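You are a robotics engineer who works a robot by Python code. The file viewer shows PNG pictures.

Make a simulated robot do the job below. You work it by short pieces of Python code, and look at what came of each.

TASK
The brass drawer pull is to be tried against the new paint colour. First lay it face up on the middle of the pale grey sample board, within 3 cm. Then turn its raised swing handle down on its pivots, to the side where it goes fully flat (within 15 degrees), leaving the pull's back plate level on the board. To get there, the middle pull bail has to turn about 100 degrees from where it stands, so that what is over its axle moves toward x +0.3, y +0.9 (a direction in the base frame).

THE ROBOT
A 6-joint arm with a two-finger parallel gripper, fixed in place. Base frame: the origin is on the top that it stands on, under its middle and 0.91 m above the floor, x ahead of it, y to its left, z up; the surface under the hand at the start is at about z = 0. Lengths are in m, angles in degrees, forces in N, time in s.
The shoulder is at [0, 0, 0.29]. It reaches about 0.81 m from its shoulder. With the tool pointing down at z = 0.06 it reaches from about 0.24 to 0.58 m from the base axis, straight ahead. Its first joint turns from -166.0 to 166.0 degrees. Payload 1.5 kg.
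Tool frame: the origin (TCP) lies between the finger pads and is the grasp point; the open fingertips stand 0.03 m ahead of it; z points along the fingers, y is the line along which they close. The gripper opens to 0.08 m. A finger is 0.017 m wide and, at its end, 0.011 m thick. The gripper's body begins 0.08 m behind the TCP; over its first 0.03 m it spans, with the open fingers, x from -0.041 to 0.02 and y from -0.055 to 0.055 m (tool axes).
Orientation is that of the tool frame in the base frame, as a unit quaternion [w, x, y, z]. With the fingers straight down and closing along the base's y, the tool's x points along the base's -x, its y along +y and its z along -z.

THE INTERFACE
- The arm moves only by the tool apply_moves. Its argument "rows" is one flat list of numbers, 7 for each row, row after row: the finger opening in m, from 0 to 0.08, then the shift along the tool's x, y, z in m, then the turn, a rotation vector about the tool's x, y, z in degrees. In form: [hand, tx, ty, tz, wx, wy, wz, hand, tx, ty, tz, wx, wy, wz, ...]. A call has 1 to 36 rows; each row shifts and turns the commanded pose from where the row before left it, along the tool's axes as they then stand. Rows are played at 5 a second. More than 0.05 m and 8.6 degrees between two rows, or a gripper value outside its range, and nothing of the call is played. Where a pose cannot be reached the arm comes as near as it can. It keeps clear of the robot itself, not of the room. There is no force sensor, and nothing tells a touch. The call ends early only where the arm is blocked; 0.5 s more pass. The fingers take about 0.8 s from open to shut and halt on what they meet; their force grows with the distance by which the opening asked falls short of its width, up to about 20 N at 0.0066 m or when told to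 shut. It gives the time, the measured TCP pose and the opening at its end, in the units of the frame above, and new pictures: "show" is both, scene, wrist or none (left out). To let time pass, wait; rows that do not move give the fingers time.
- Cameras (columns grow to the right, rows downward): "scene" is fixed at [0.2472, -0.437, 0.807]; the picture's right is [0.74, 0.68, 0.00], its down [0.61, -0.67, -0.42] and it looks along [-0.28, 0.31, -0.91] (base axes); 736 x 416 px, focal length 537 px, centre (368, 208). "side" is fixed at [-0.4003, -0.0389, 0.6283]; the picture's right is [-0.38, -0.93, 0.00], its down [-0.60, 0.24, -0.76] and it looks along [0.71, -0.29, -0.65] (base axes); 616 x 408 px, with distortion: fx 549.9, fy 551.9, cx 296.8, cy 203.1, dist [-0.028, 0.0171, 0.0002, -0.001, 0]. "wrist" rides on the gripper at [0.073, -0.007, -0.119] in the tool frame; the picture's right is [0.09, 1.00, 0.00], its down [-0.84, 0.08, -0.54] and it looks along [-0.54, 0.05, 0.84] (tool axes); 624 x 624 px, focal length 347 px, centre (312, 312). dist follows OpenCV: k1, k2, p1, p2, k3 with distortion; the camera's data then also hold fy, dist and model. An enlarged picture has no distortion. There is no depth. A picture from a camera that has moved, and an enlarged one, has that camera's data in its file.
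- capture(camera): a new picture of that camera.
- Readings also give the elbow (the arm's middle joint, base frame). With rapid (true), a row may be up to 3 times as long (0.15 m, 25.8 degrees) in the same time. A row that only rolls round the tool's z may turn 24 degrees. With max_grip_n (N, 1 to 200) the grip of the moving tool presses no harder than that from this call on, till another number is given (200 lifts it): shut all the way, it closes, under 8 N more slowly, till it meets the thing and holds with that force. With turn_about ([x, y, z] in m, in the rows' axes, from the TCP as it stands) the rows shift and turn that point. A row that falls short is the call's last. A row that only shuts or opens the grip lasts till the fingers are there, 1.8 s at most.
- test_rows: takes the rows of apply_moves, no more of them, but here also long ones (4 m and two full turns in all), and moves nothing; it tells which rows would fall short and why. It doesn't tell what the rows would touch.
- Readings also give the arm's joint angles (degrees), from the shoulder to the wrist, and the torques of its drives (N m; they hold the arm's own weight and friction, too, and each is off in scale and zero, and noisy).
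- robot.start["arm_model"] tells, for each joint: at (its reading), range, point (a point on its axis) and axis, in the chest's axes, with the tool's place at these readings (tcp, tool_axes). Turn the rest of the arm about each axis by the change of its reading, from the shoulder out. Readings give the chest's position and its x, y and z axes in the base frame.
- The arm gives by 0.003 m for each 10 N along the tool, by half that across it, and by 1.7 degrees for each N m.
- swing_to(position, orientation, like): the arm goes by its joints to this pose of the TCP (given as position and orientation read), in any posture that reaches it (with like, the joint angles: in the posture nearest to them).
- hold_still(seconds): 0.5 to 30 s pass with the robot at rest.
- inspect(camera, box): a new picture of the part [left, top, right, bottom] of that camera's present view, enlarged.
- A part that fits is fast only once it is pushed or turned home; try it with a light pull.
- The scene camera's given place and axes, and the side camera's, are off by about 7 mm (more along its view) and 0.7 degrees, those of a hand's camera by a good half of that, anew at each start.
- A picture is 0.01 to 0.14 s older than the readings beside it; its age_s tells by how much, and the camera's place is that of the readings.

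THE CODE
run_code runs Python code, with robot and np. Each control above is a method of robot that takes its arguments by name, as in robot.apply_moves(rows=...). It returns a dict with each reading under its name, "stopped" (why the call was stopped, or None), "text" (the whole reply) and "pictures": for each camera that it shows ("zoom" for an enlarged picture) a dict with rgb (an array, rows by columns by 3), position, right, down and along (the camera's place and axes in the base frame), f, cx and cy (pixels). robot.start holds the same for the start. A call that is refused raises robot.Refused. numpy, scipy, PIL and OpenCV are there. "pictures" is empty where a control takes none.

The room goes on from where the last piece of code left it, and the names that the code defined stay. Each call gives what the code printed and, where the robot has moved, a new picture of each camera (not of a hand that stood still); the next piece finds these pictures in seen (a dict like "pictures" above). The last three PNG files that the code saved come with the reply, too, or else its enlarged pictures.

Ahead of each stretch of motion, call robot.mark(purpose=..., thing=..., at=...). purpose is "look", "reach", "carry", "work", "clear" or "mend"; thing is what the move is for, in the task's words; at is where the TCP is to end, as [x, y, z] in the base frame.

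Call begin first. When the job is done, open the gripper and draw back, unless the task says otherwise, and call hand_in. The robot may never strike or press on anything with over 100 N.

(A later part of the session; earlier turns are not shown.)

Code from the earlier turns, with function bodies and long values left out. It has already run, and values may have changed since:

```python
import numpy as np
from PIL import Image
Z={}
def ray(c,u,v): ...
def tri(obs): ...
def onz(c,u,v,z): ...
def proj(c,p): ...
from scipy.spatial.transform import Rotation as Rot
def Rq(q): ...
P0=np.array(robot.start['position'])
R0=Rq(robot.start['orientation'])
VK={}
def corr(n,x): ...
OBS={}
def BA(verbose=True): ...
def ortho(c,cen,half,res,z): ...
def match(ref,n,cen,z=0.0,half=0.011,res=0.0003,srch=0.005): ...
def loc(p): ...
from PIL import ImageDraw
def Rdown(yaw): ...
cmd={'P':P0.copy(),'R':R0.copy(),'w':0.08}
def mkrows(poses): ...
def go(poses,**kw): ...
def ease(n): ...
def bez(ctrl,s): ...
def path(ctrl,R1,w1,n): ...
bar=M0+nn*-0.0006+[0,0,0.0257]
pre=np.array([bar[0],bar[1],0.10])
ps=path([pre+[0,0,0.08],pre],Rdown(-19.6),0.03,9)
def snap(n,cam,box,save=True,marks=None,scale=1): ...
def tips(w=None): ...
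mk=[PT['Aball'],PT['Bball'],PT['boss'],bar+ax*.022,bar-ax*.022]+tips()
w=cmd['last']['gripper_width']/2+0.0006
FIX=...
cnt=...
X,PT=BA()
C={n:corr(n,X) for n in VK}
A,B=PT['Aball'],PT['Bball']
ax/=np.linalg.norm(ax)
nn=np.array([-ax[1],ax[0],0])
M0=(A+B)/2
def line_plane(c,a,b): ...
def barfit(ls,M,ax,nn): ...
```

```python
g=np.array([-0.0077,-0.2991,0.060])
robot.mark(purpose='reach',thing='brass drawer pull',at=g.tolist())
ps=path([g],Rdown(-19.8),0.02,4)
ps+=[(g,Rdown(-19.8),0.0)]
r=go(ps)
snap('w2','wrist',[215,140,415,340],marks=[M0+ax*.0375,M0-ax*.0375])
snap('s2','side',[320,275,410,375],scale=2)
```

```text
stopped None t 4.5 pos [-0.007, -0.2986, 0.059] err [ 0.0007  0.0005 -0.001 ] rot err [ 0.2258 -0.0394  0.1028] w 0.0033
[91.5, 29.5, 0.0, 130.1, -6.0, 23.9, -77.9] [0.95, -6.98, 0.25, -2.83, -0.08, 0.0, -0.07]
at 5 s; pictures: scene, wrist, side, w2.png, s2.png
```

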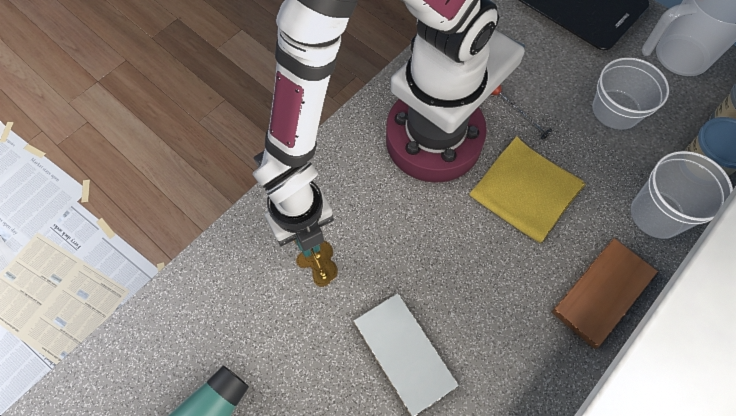

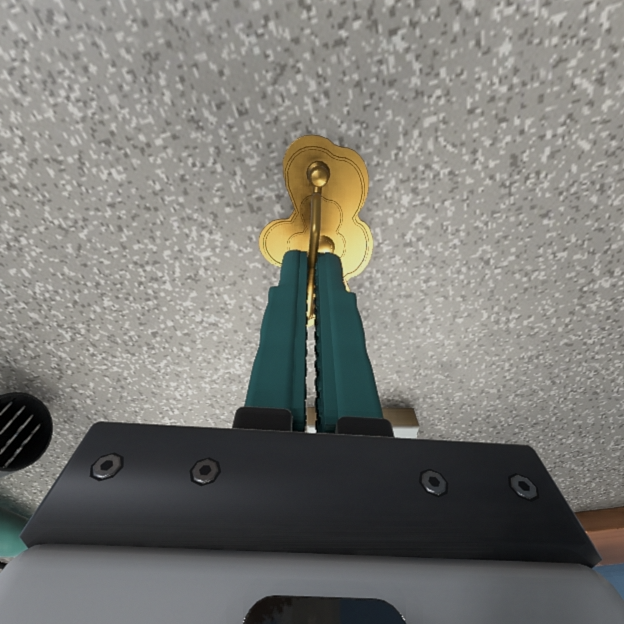

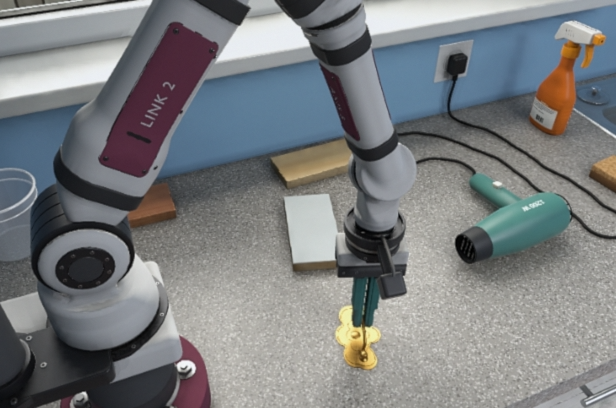

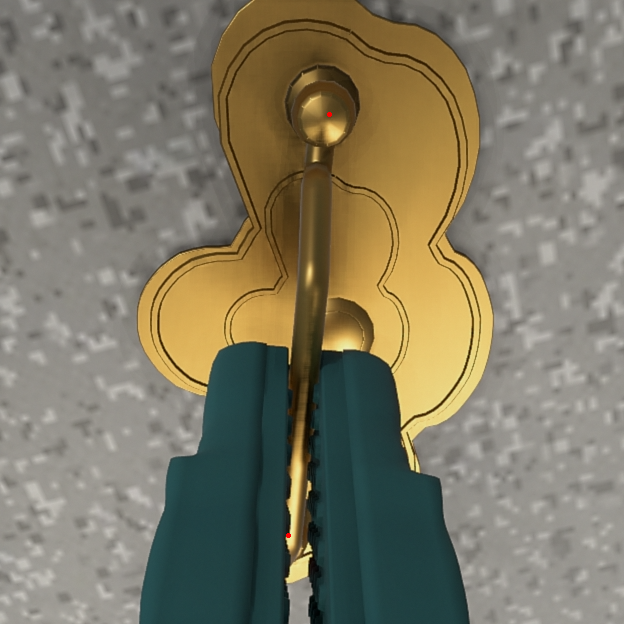

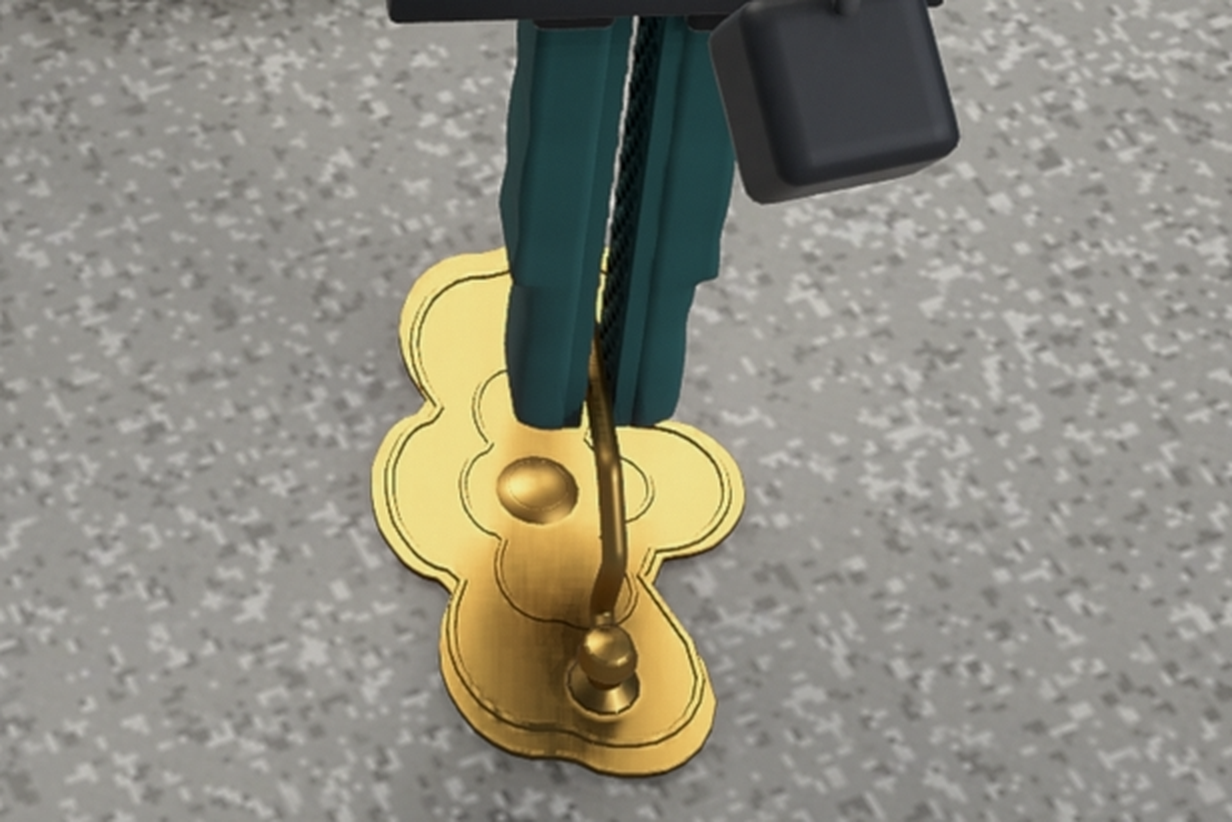

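```python
bc=np.mean([PT[k] for k in['N1','N2','F1','F2']],0);print(bc)
Pg=np.array(cmd['last']['position']);Rg=Rq(cmd['last']['orientation'])
yaw=-16.0
ax2=np.array([np.cos(np.radians(yaw)),np.sin(np.radians(yaw)),0]);n2=np.array([-ax2[1],ax2[0],0])
tg=bc-0.003*n2;tg[2]=0.0775
robot.mark(purpose='carry',thing='brass drawer pull',at=tg.tolist())
up=np.array([0,0,1.])
ps=path([cmd['P']+up*.075,cmd['P']+up*.075,tg+up*.06,tg+up*.06,tg+up*.012],Rdown(yaw),0.0,15)
r=go(ps)
snap('w3','wrist',[215,140,415,340])
snap('s3','side',[265,180,365,280],scale=2)
snap('c3','scene',[345,290,465,410])
```

```text
[ 0.203  -0.3174  0.0176]
stopped None t 7.8 pos [0.2022, -0.3203, 0.089] err [ 0.     -0.     -0.0005] rot err [ 0.4699  0.0497 -0.0981] w 0.0033
[57.9, 33.8, 0.0, 110.2, -10.5, 42.3, -53.2] [1.4, -8.69, 0.17, -3.31, 0.03, -0.09, -0.04]
at 8 s; pictures: scene, wrist, side, w3.png, s3.png, c3.png
```

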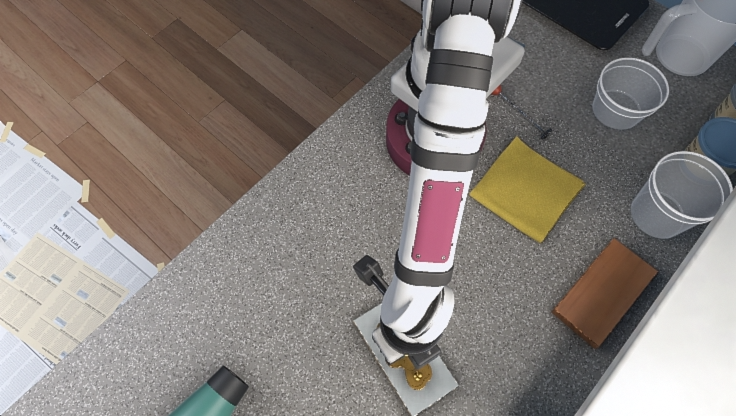

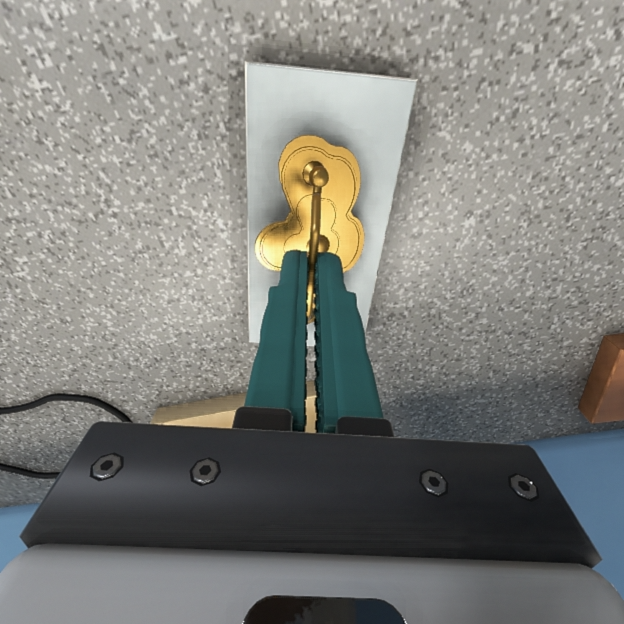

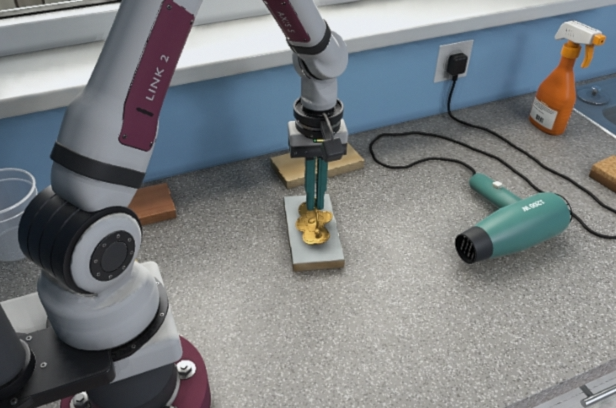

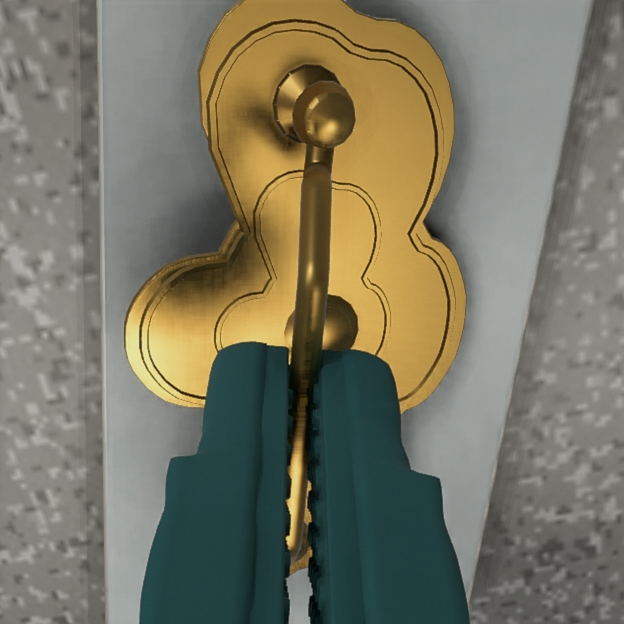

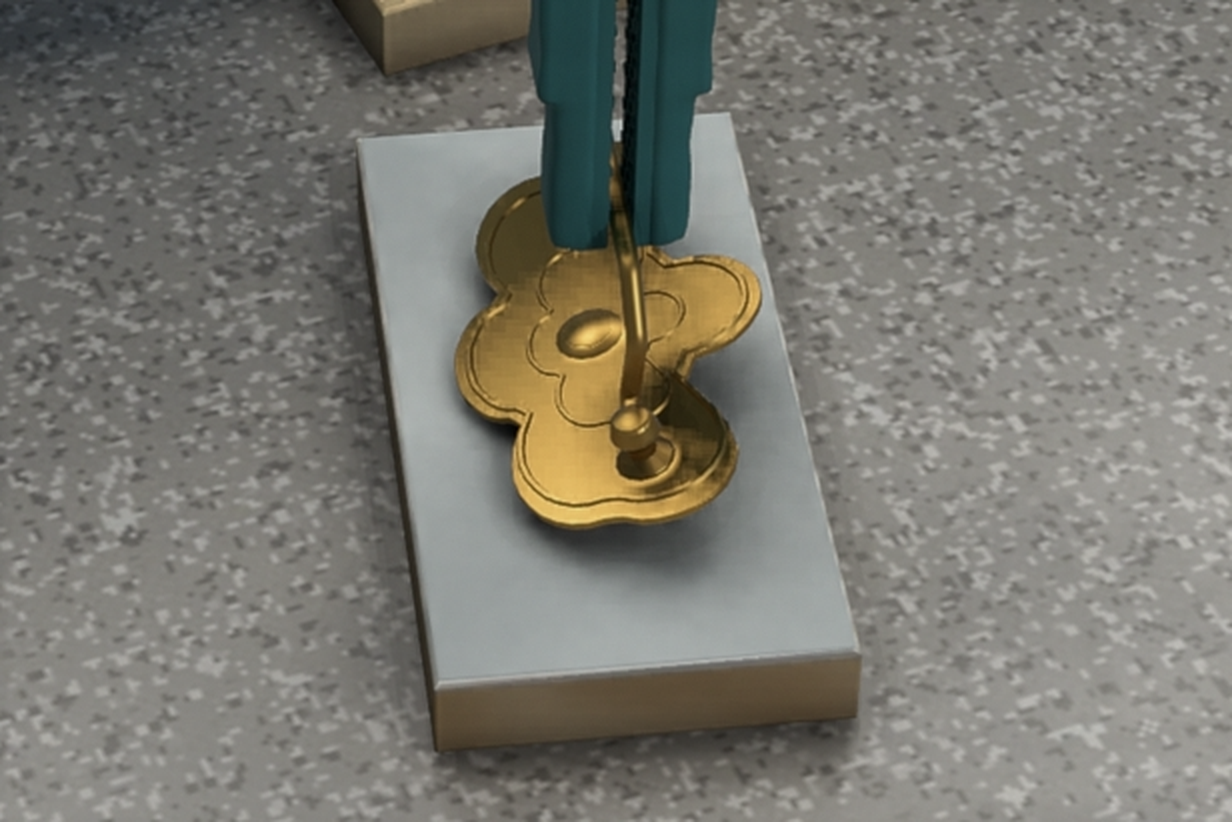

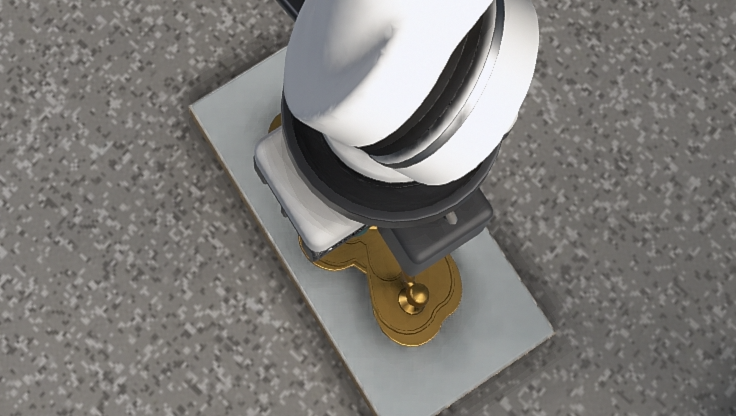

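```python
snap('w3a','wrist',[225,40,435,110],marks=[PT['N1'],PT['N2']],scale=2)
for k in['N1','N2']: print(proj(corr('w3a',X),PT[k])*2)
```

```text
[131.7682 362.21  ]
[1158.4927  474.2242]
at 8 s; pictures: w3a.png
```

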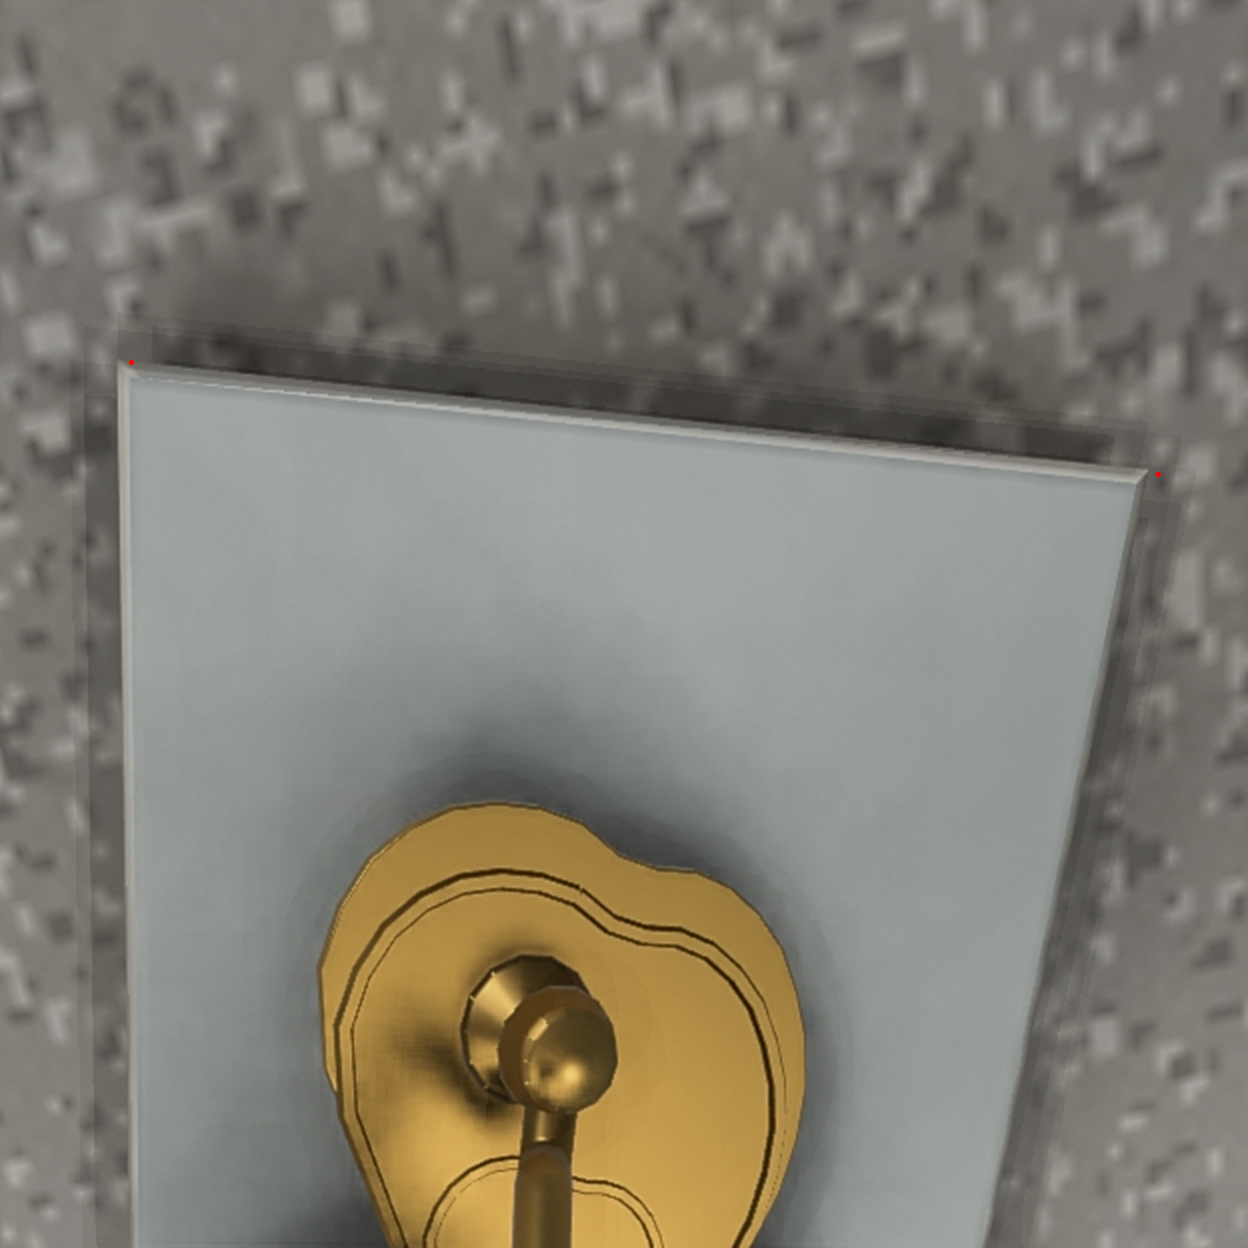

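```python
ps=path([tg],Rdown(yaw),0.0,4)
ps+=[(tg,Rdown(yaw),0.0),(tg,Rdown(yaw),0.016)]
r=go(ps)
snap('w4','wrist',[215,125,415,325])
snap('s4','side',[275,190,355,270],scale=2)
snap('c4','scene',[345,290,465,410])
```

```text
stopped None t 9.5 pos [0.2026, -0.3196, 0.0777] err [0.0004 0.0007 0.0002] rot err [ 0.4699  0.0497 -0.0981] w 0.016
[57.8, 35.4, 0.0, 110.4, -9.9, 40.1, -52.4] [1.13, -8.56, 0.21, -3.49, -0.04, -0.02, -0.05]
at 10 s; pictures: scene, wrist, side, w4.png, s4.png, c4.png
```

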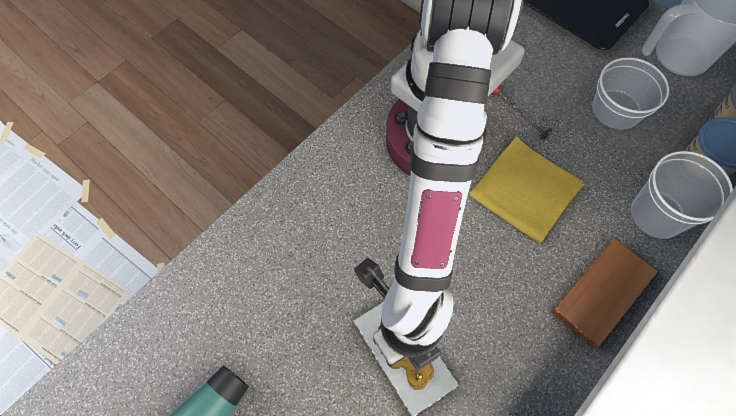

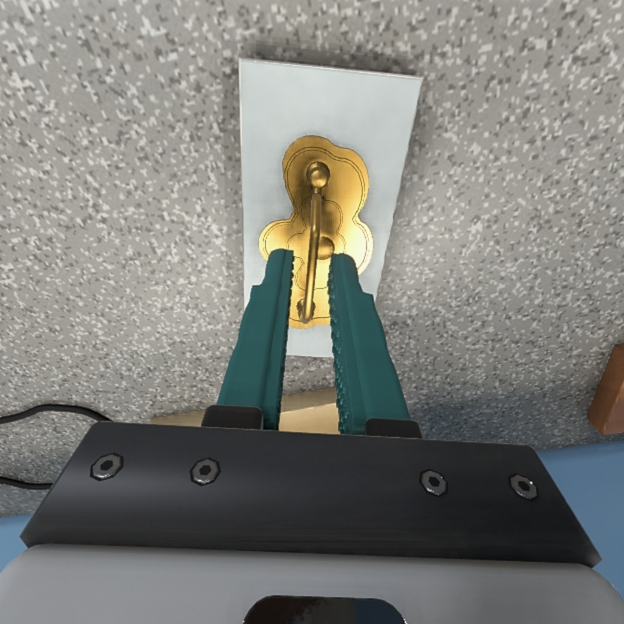

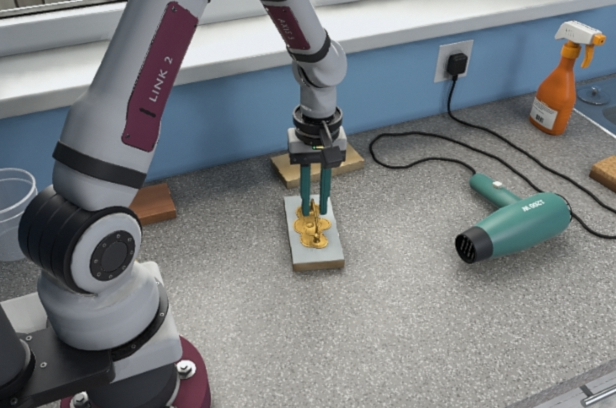

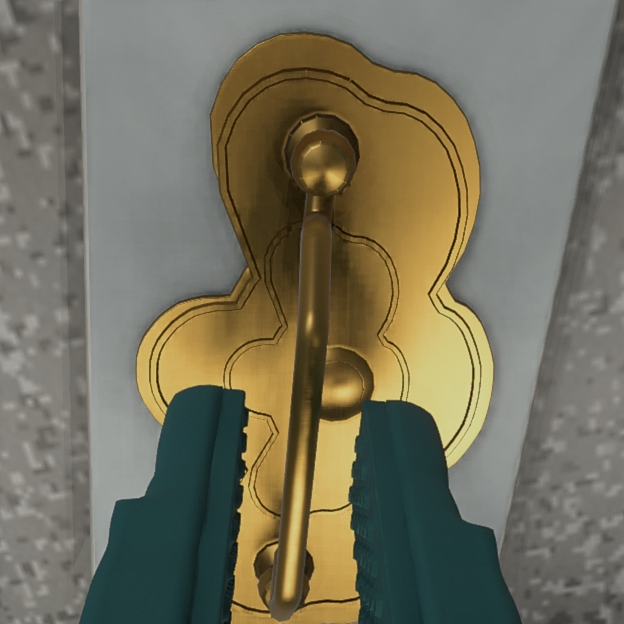

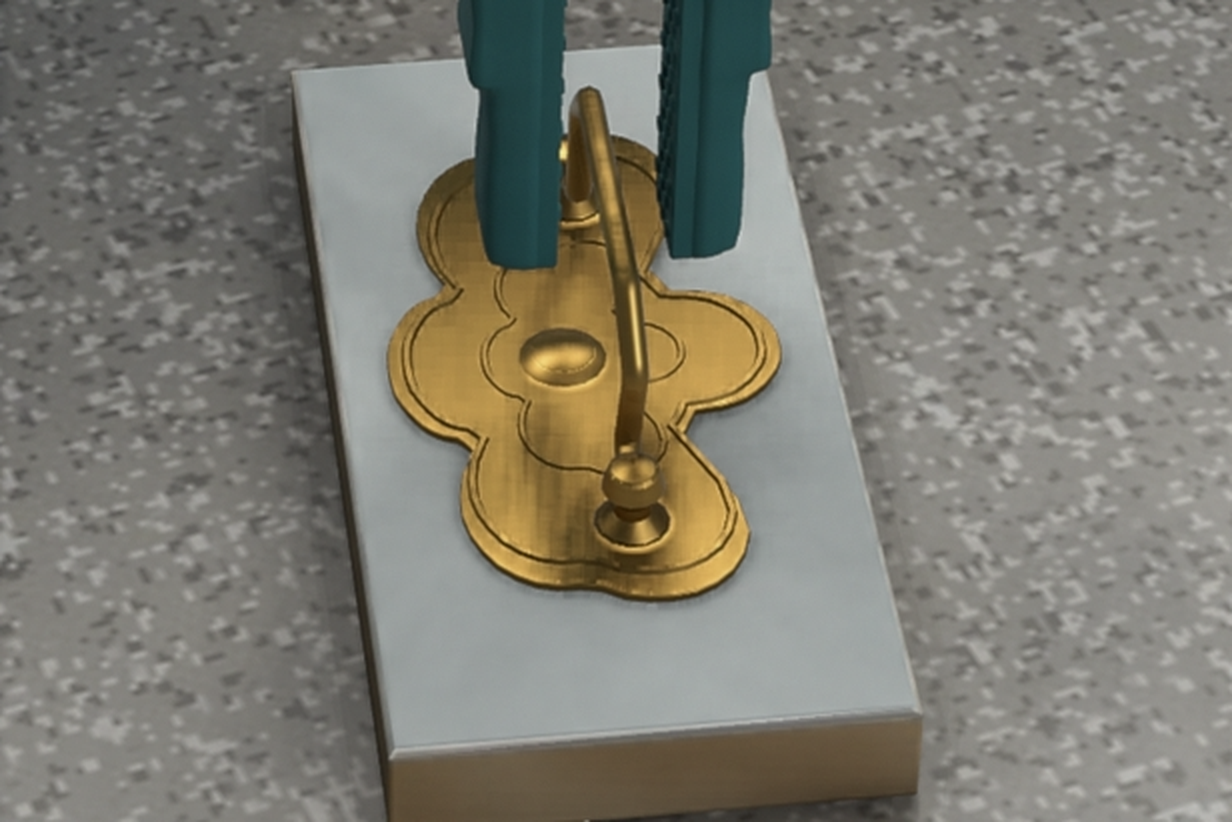

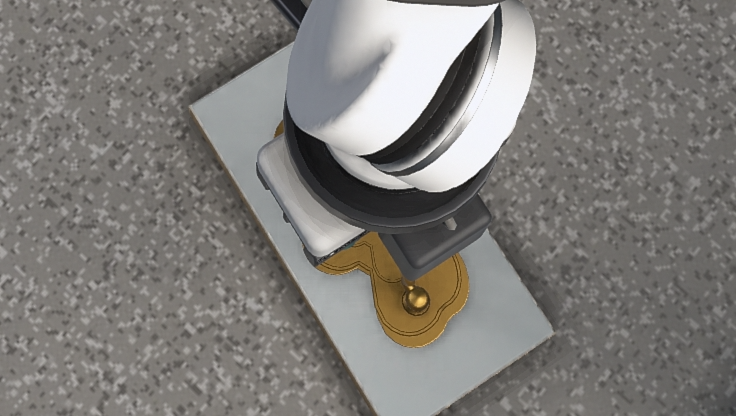

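```python
Ap,e=tri([(corr('w4',X),323,165),(corr('s4',X),316,241)]);print('A',Ap,e,(Ap-tg)@ax2,(Ap-tg)@n2)
print('A on z',onz(corr('w4',X),323,165,0.0275),'B',onz(corr('c4',X),416,299,0.0285))
print('boss',onz(corr('w4',X),336,383,0.0192)-bc)
rb=0.0265
def arc(th): return tg+n2*(0.0058+0.0005+rb*np.sin(np.radians(th)))+up*(rb*(np.cos(np.radians(th))-1))
robot.mark(purpose='work',thing='swing handle (bail) of the pull',at=arc(55).tolist())
ps=[(tg+n2*0.002,Rdown(yaw),0.016)]+[(arc(t),Rdown(yaw),0.016) for t in [-1,8,18,28,38,48,55]]
r=go(ps)
snap('w5','wrist',[180,125,380,325])
snap('s5','side',[275,190,355,270],scale=2)
```

```text
A [ 0.1673 -0.3094  0.0278] [0.0003, 0.0003] -0.036462157151565054 0.0008152019659602074
A on z [ 0.1672 -0.3097  0.0275] B [ 0.24   -0.3311  0.0285]
boss [0.002  0.0031 0.0016]
stopped None t 11.5 pos [0.2098, -0.2939, 0.0659] err [-0.0001 -0.0005 -0.0003] rot err [ 0.4699  0.0497 -0.0981] w 0.016
[54.5, 35.0, 0.0, 115.0, -8.5, 35.2, -47.9] [1.03, -7.73, 0.14, -3.42, 0.01, 0.09, -0.06]
at 12 s; pictures: scene, wrist, side, w5.png, s5.png
```

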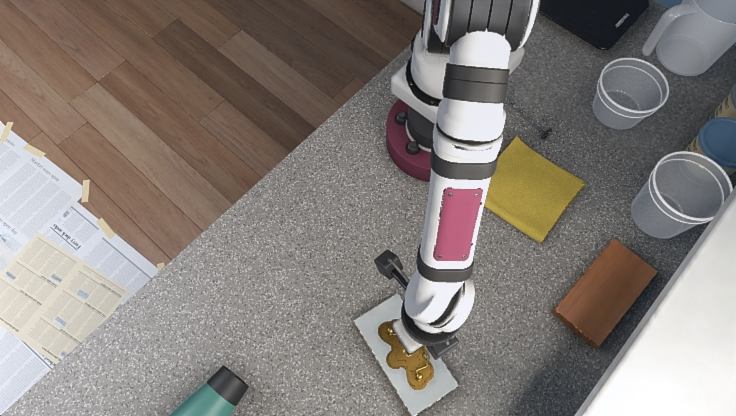

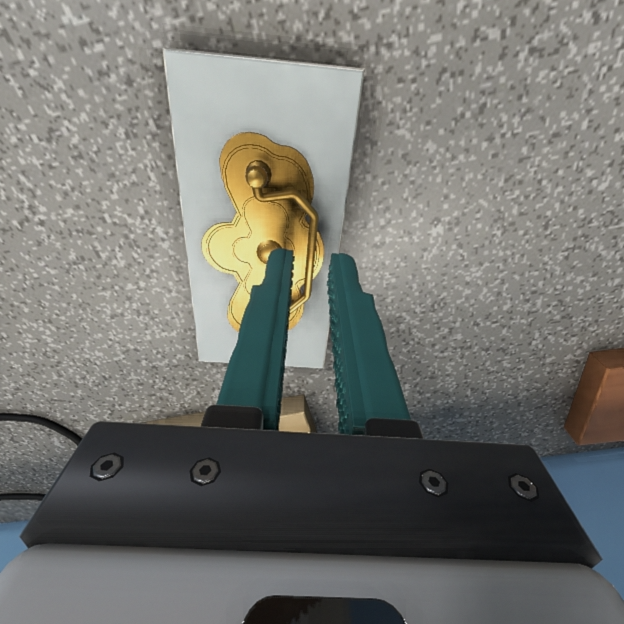

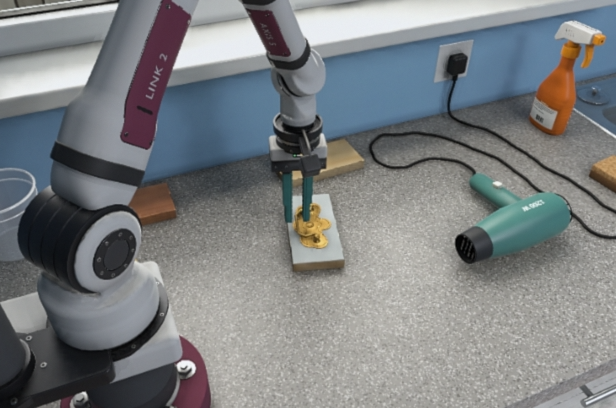

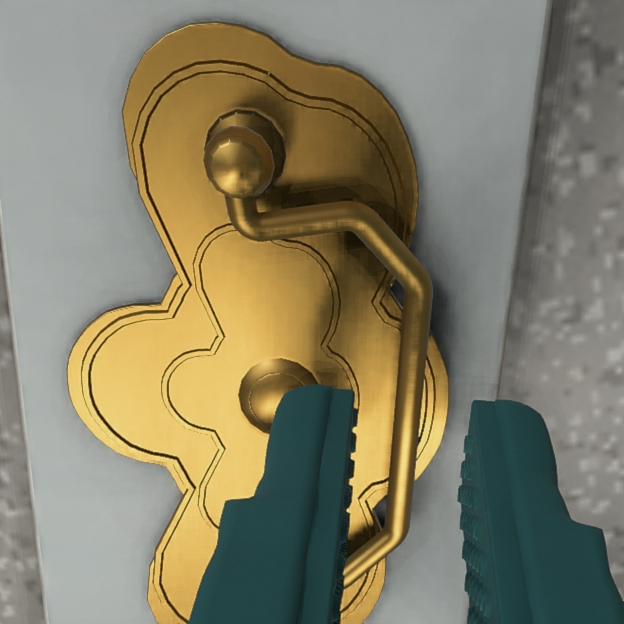

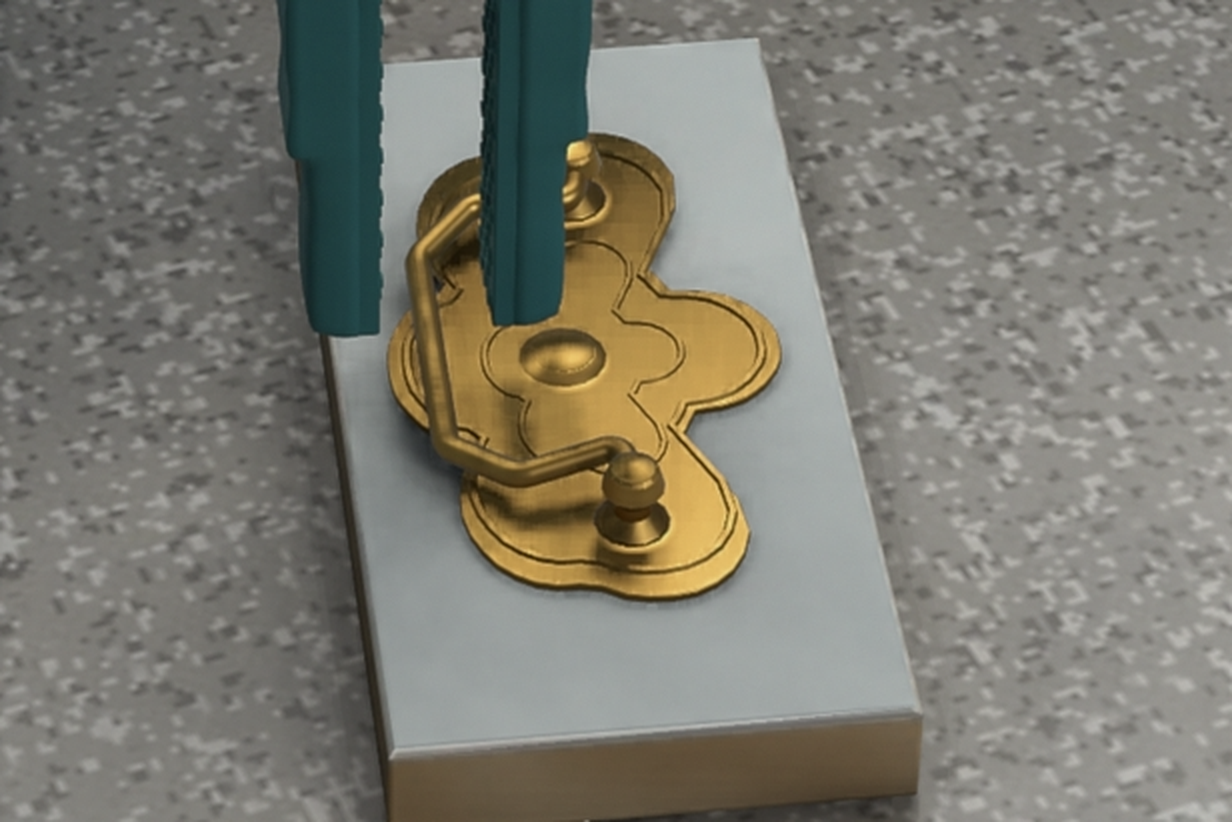

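```python
cw,cs=corr('w5',X),corr('s5',X)
Ap,e=tri([(cw,236,162),(cs,316.5,241)]);print('A',Ap,e)
for k,o in {'cA':[(420,282),(222.5,222.5)],'cB':[(398,537),(209,127)],'sA':[(357,215),(260,237)]}.items():
    p,e=tri([(cw,*o[0]),(cs,*o[1])]);d=p-Ap
    print(k,p,e,d@ax2,d@n2,d[2],'r',np.hypot(d@n2,d[2]),'angle',np.degrees(np.arctan2(d@n2,d[2])))
snap('c5','scene',[372,318,442,398],scale=2)
snap('s5b','side',[285,195,345,255],scale=2)
```

```text
A [ 0.1665 -0.3094  0.0287] [0.0005, 0.0005]
cA [ 0.1896 -0.2878  0.0239] [0.0004, 0.0004] 0.016211313226774385 0.02713695306678771 -0.004829979408009374 r 0.027563434525306046 angle 100.0921248302734
cB [ 0.2324 -0.3003  0.0243] [0.0, 0.0] 0.060822677416776154 0.0268966069832301 -0.004435830167668235 r 0.027259935005181833 angle 99.36500942907176
sA [ 0.1774 -0.295   0.0259] [0.0002, 0.0002] 0.006511545625165164 0.016841788538990703 -0.002831845491525792 r 0.017078208046512184 angle 99.54465902552897
at 12 s; pictures: c5.png, s5b.png
```

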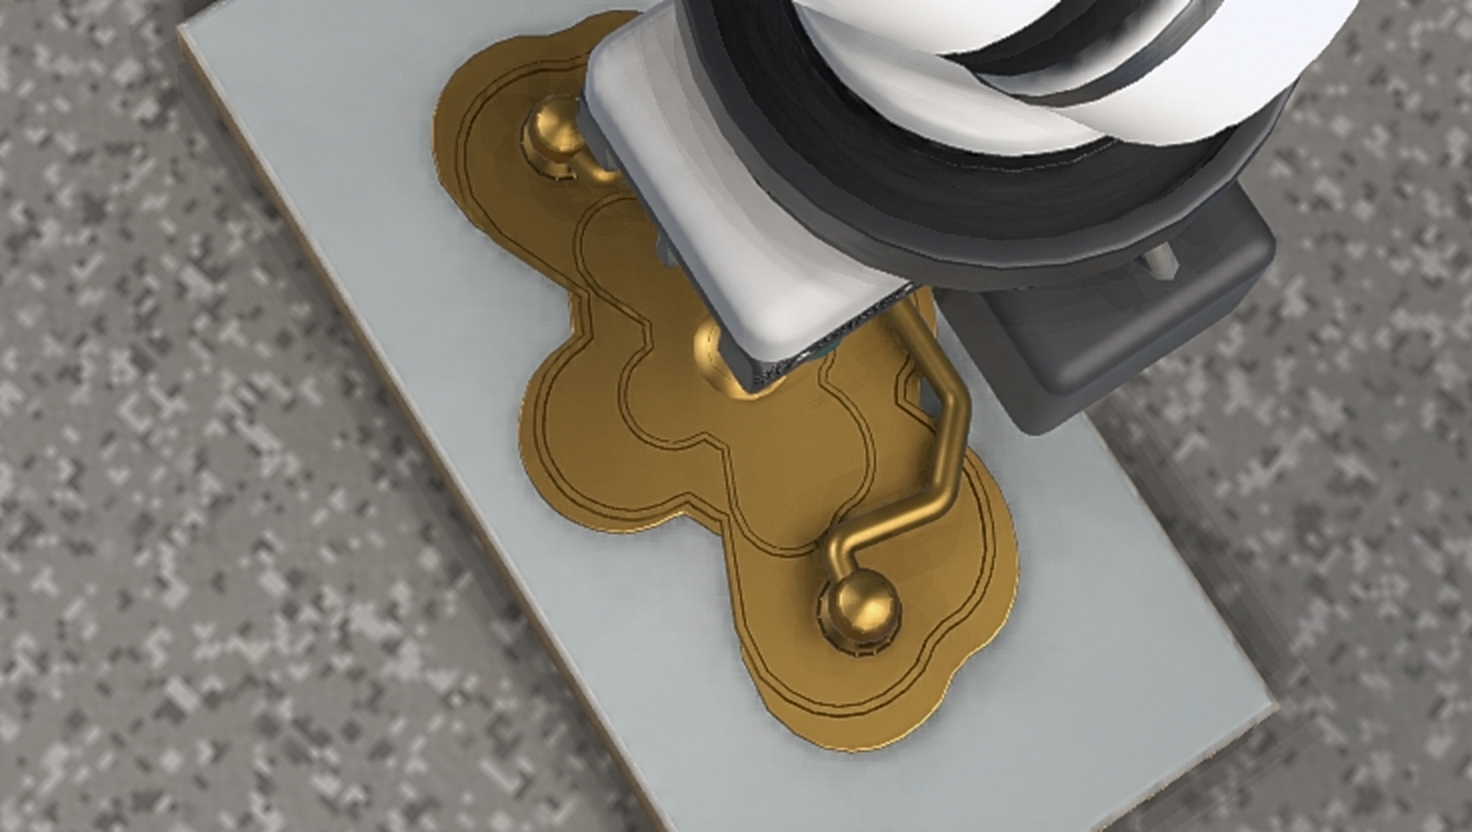

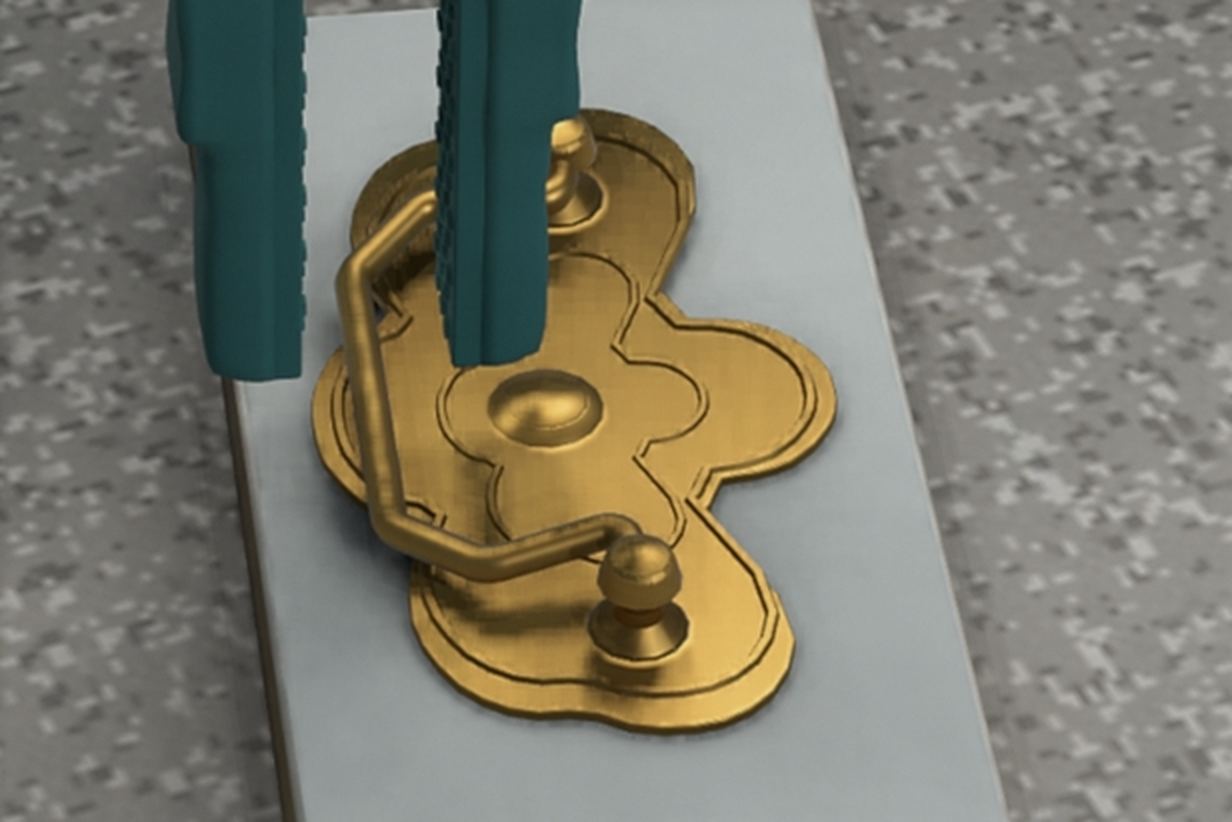

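```python
cc=corr('c5',X)
Bp,e=tri([(cc,432,303.5),(cs,290,80)]);print('B',Bp,e)
p,e=tri([(cc,479,202),(cs,209,127),(cw,398,537)]);d=p-Bp
a3=np.degrees(np.arctan2(d@n2,d[2]));print(p,e,a3,'pull middle - board middle',(Ap+Bp)/2-bc)
if a3>92:
    end=cmd['P']+up*0.13
    robot.mark(purpose='clear',thing='brass drawer pull',at=end.tolist())
    ps=path([end],Rdown(yaw),0.08,6)
    ps[0]=(ps[0][0],ps[0][1],0.016)
    r=go(ps)
    snap('s6','side',[275,190,355,275],scale=2)
    snap('w6','wrist',[215,140,385,310])
```

```text
B [ 0.2403 -0.3313  0.0281] [0.0007, 0.0007]
[ 0.2328 -0.3005  0.0238] [0.0001, 0.0001, 0.0001] 98.86670390023208 pull middle - board middle [ 0.0004 -0.0029  0.0108]
stopped None t 13.1 pos [0.2073, -0.2937, 0.1972] err [-0.0026 -0.0003  0.001 ] rot err [ 0.3405 -0.0479 -0.0981] w 0.0799
[54.7, 17.7, 0.0, 109.4, -16.4, 62.0, -55.5] [0.8, -6.42, 0.11, -4.57, -0.08, 0.06, -0.08]
at 13 s; pictures: scene, wrist, side, s6.png, w6.png
```

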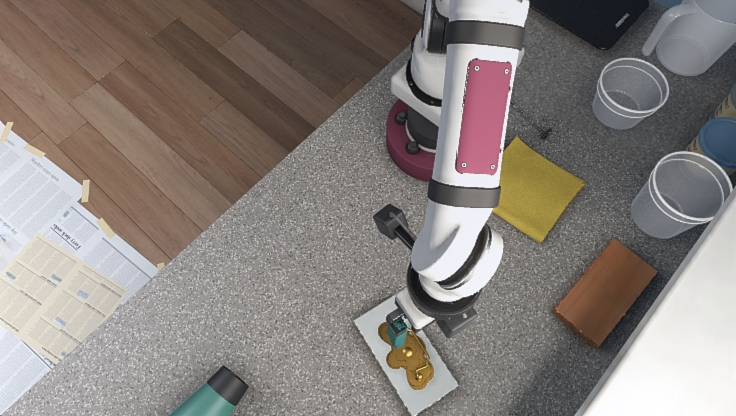

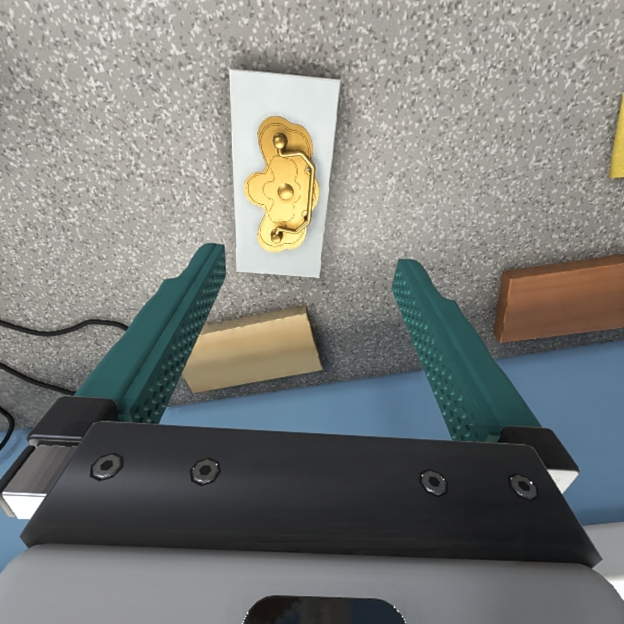

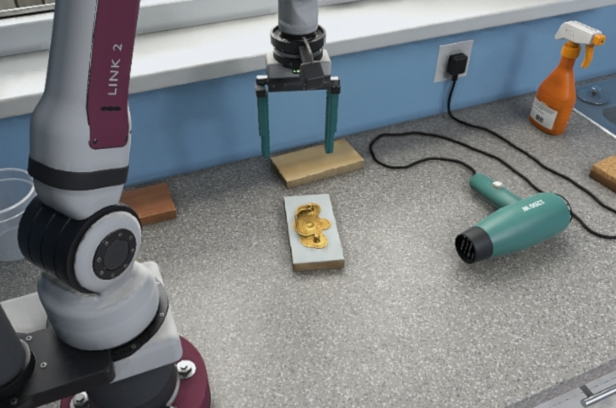

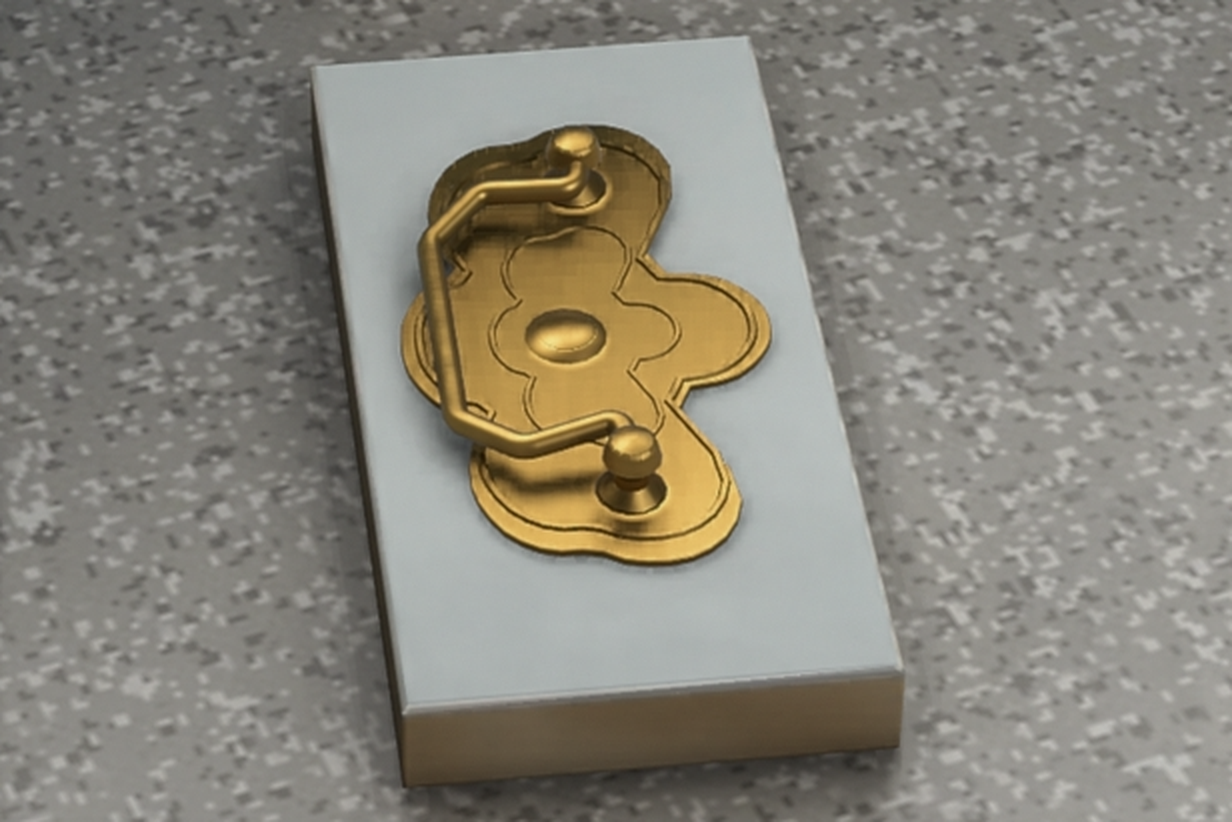

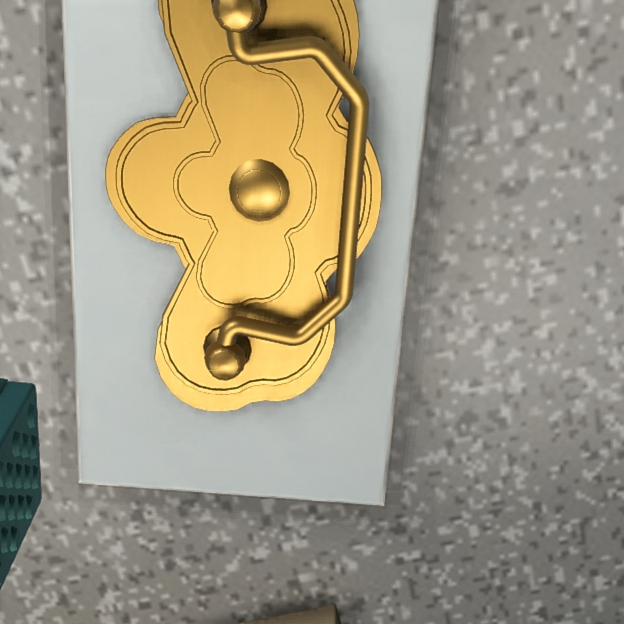

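Request:
hand_in()

```text
Handed in.
```

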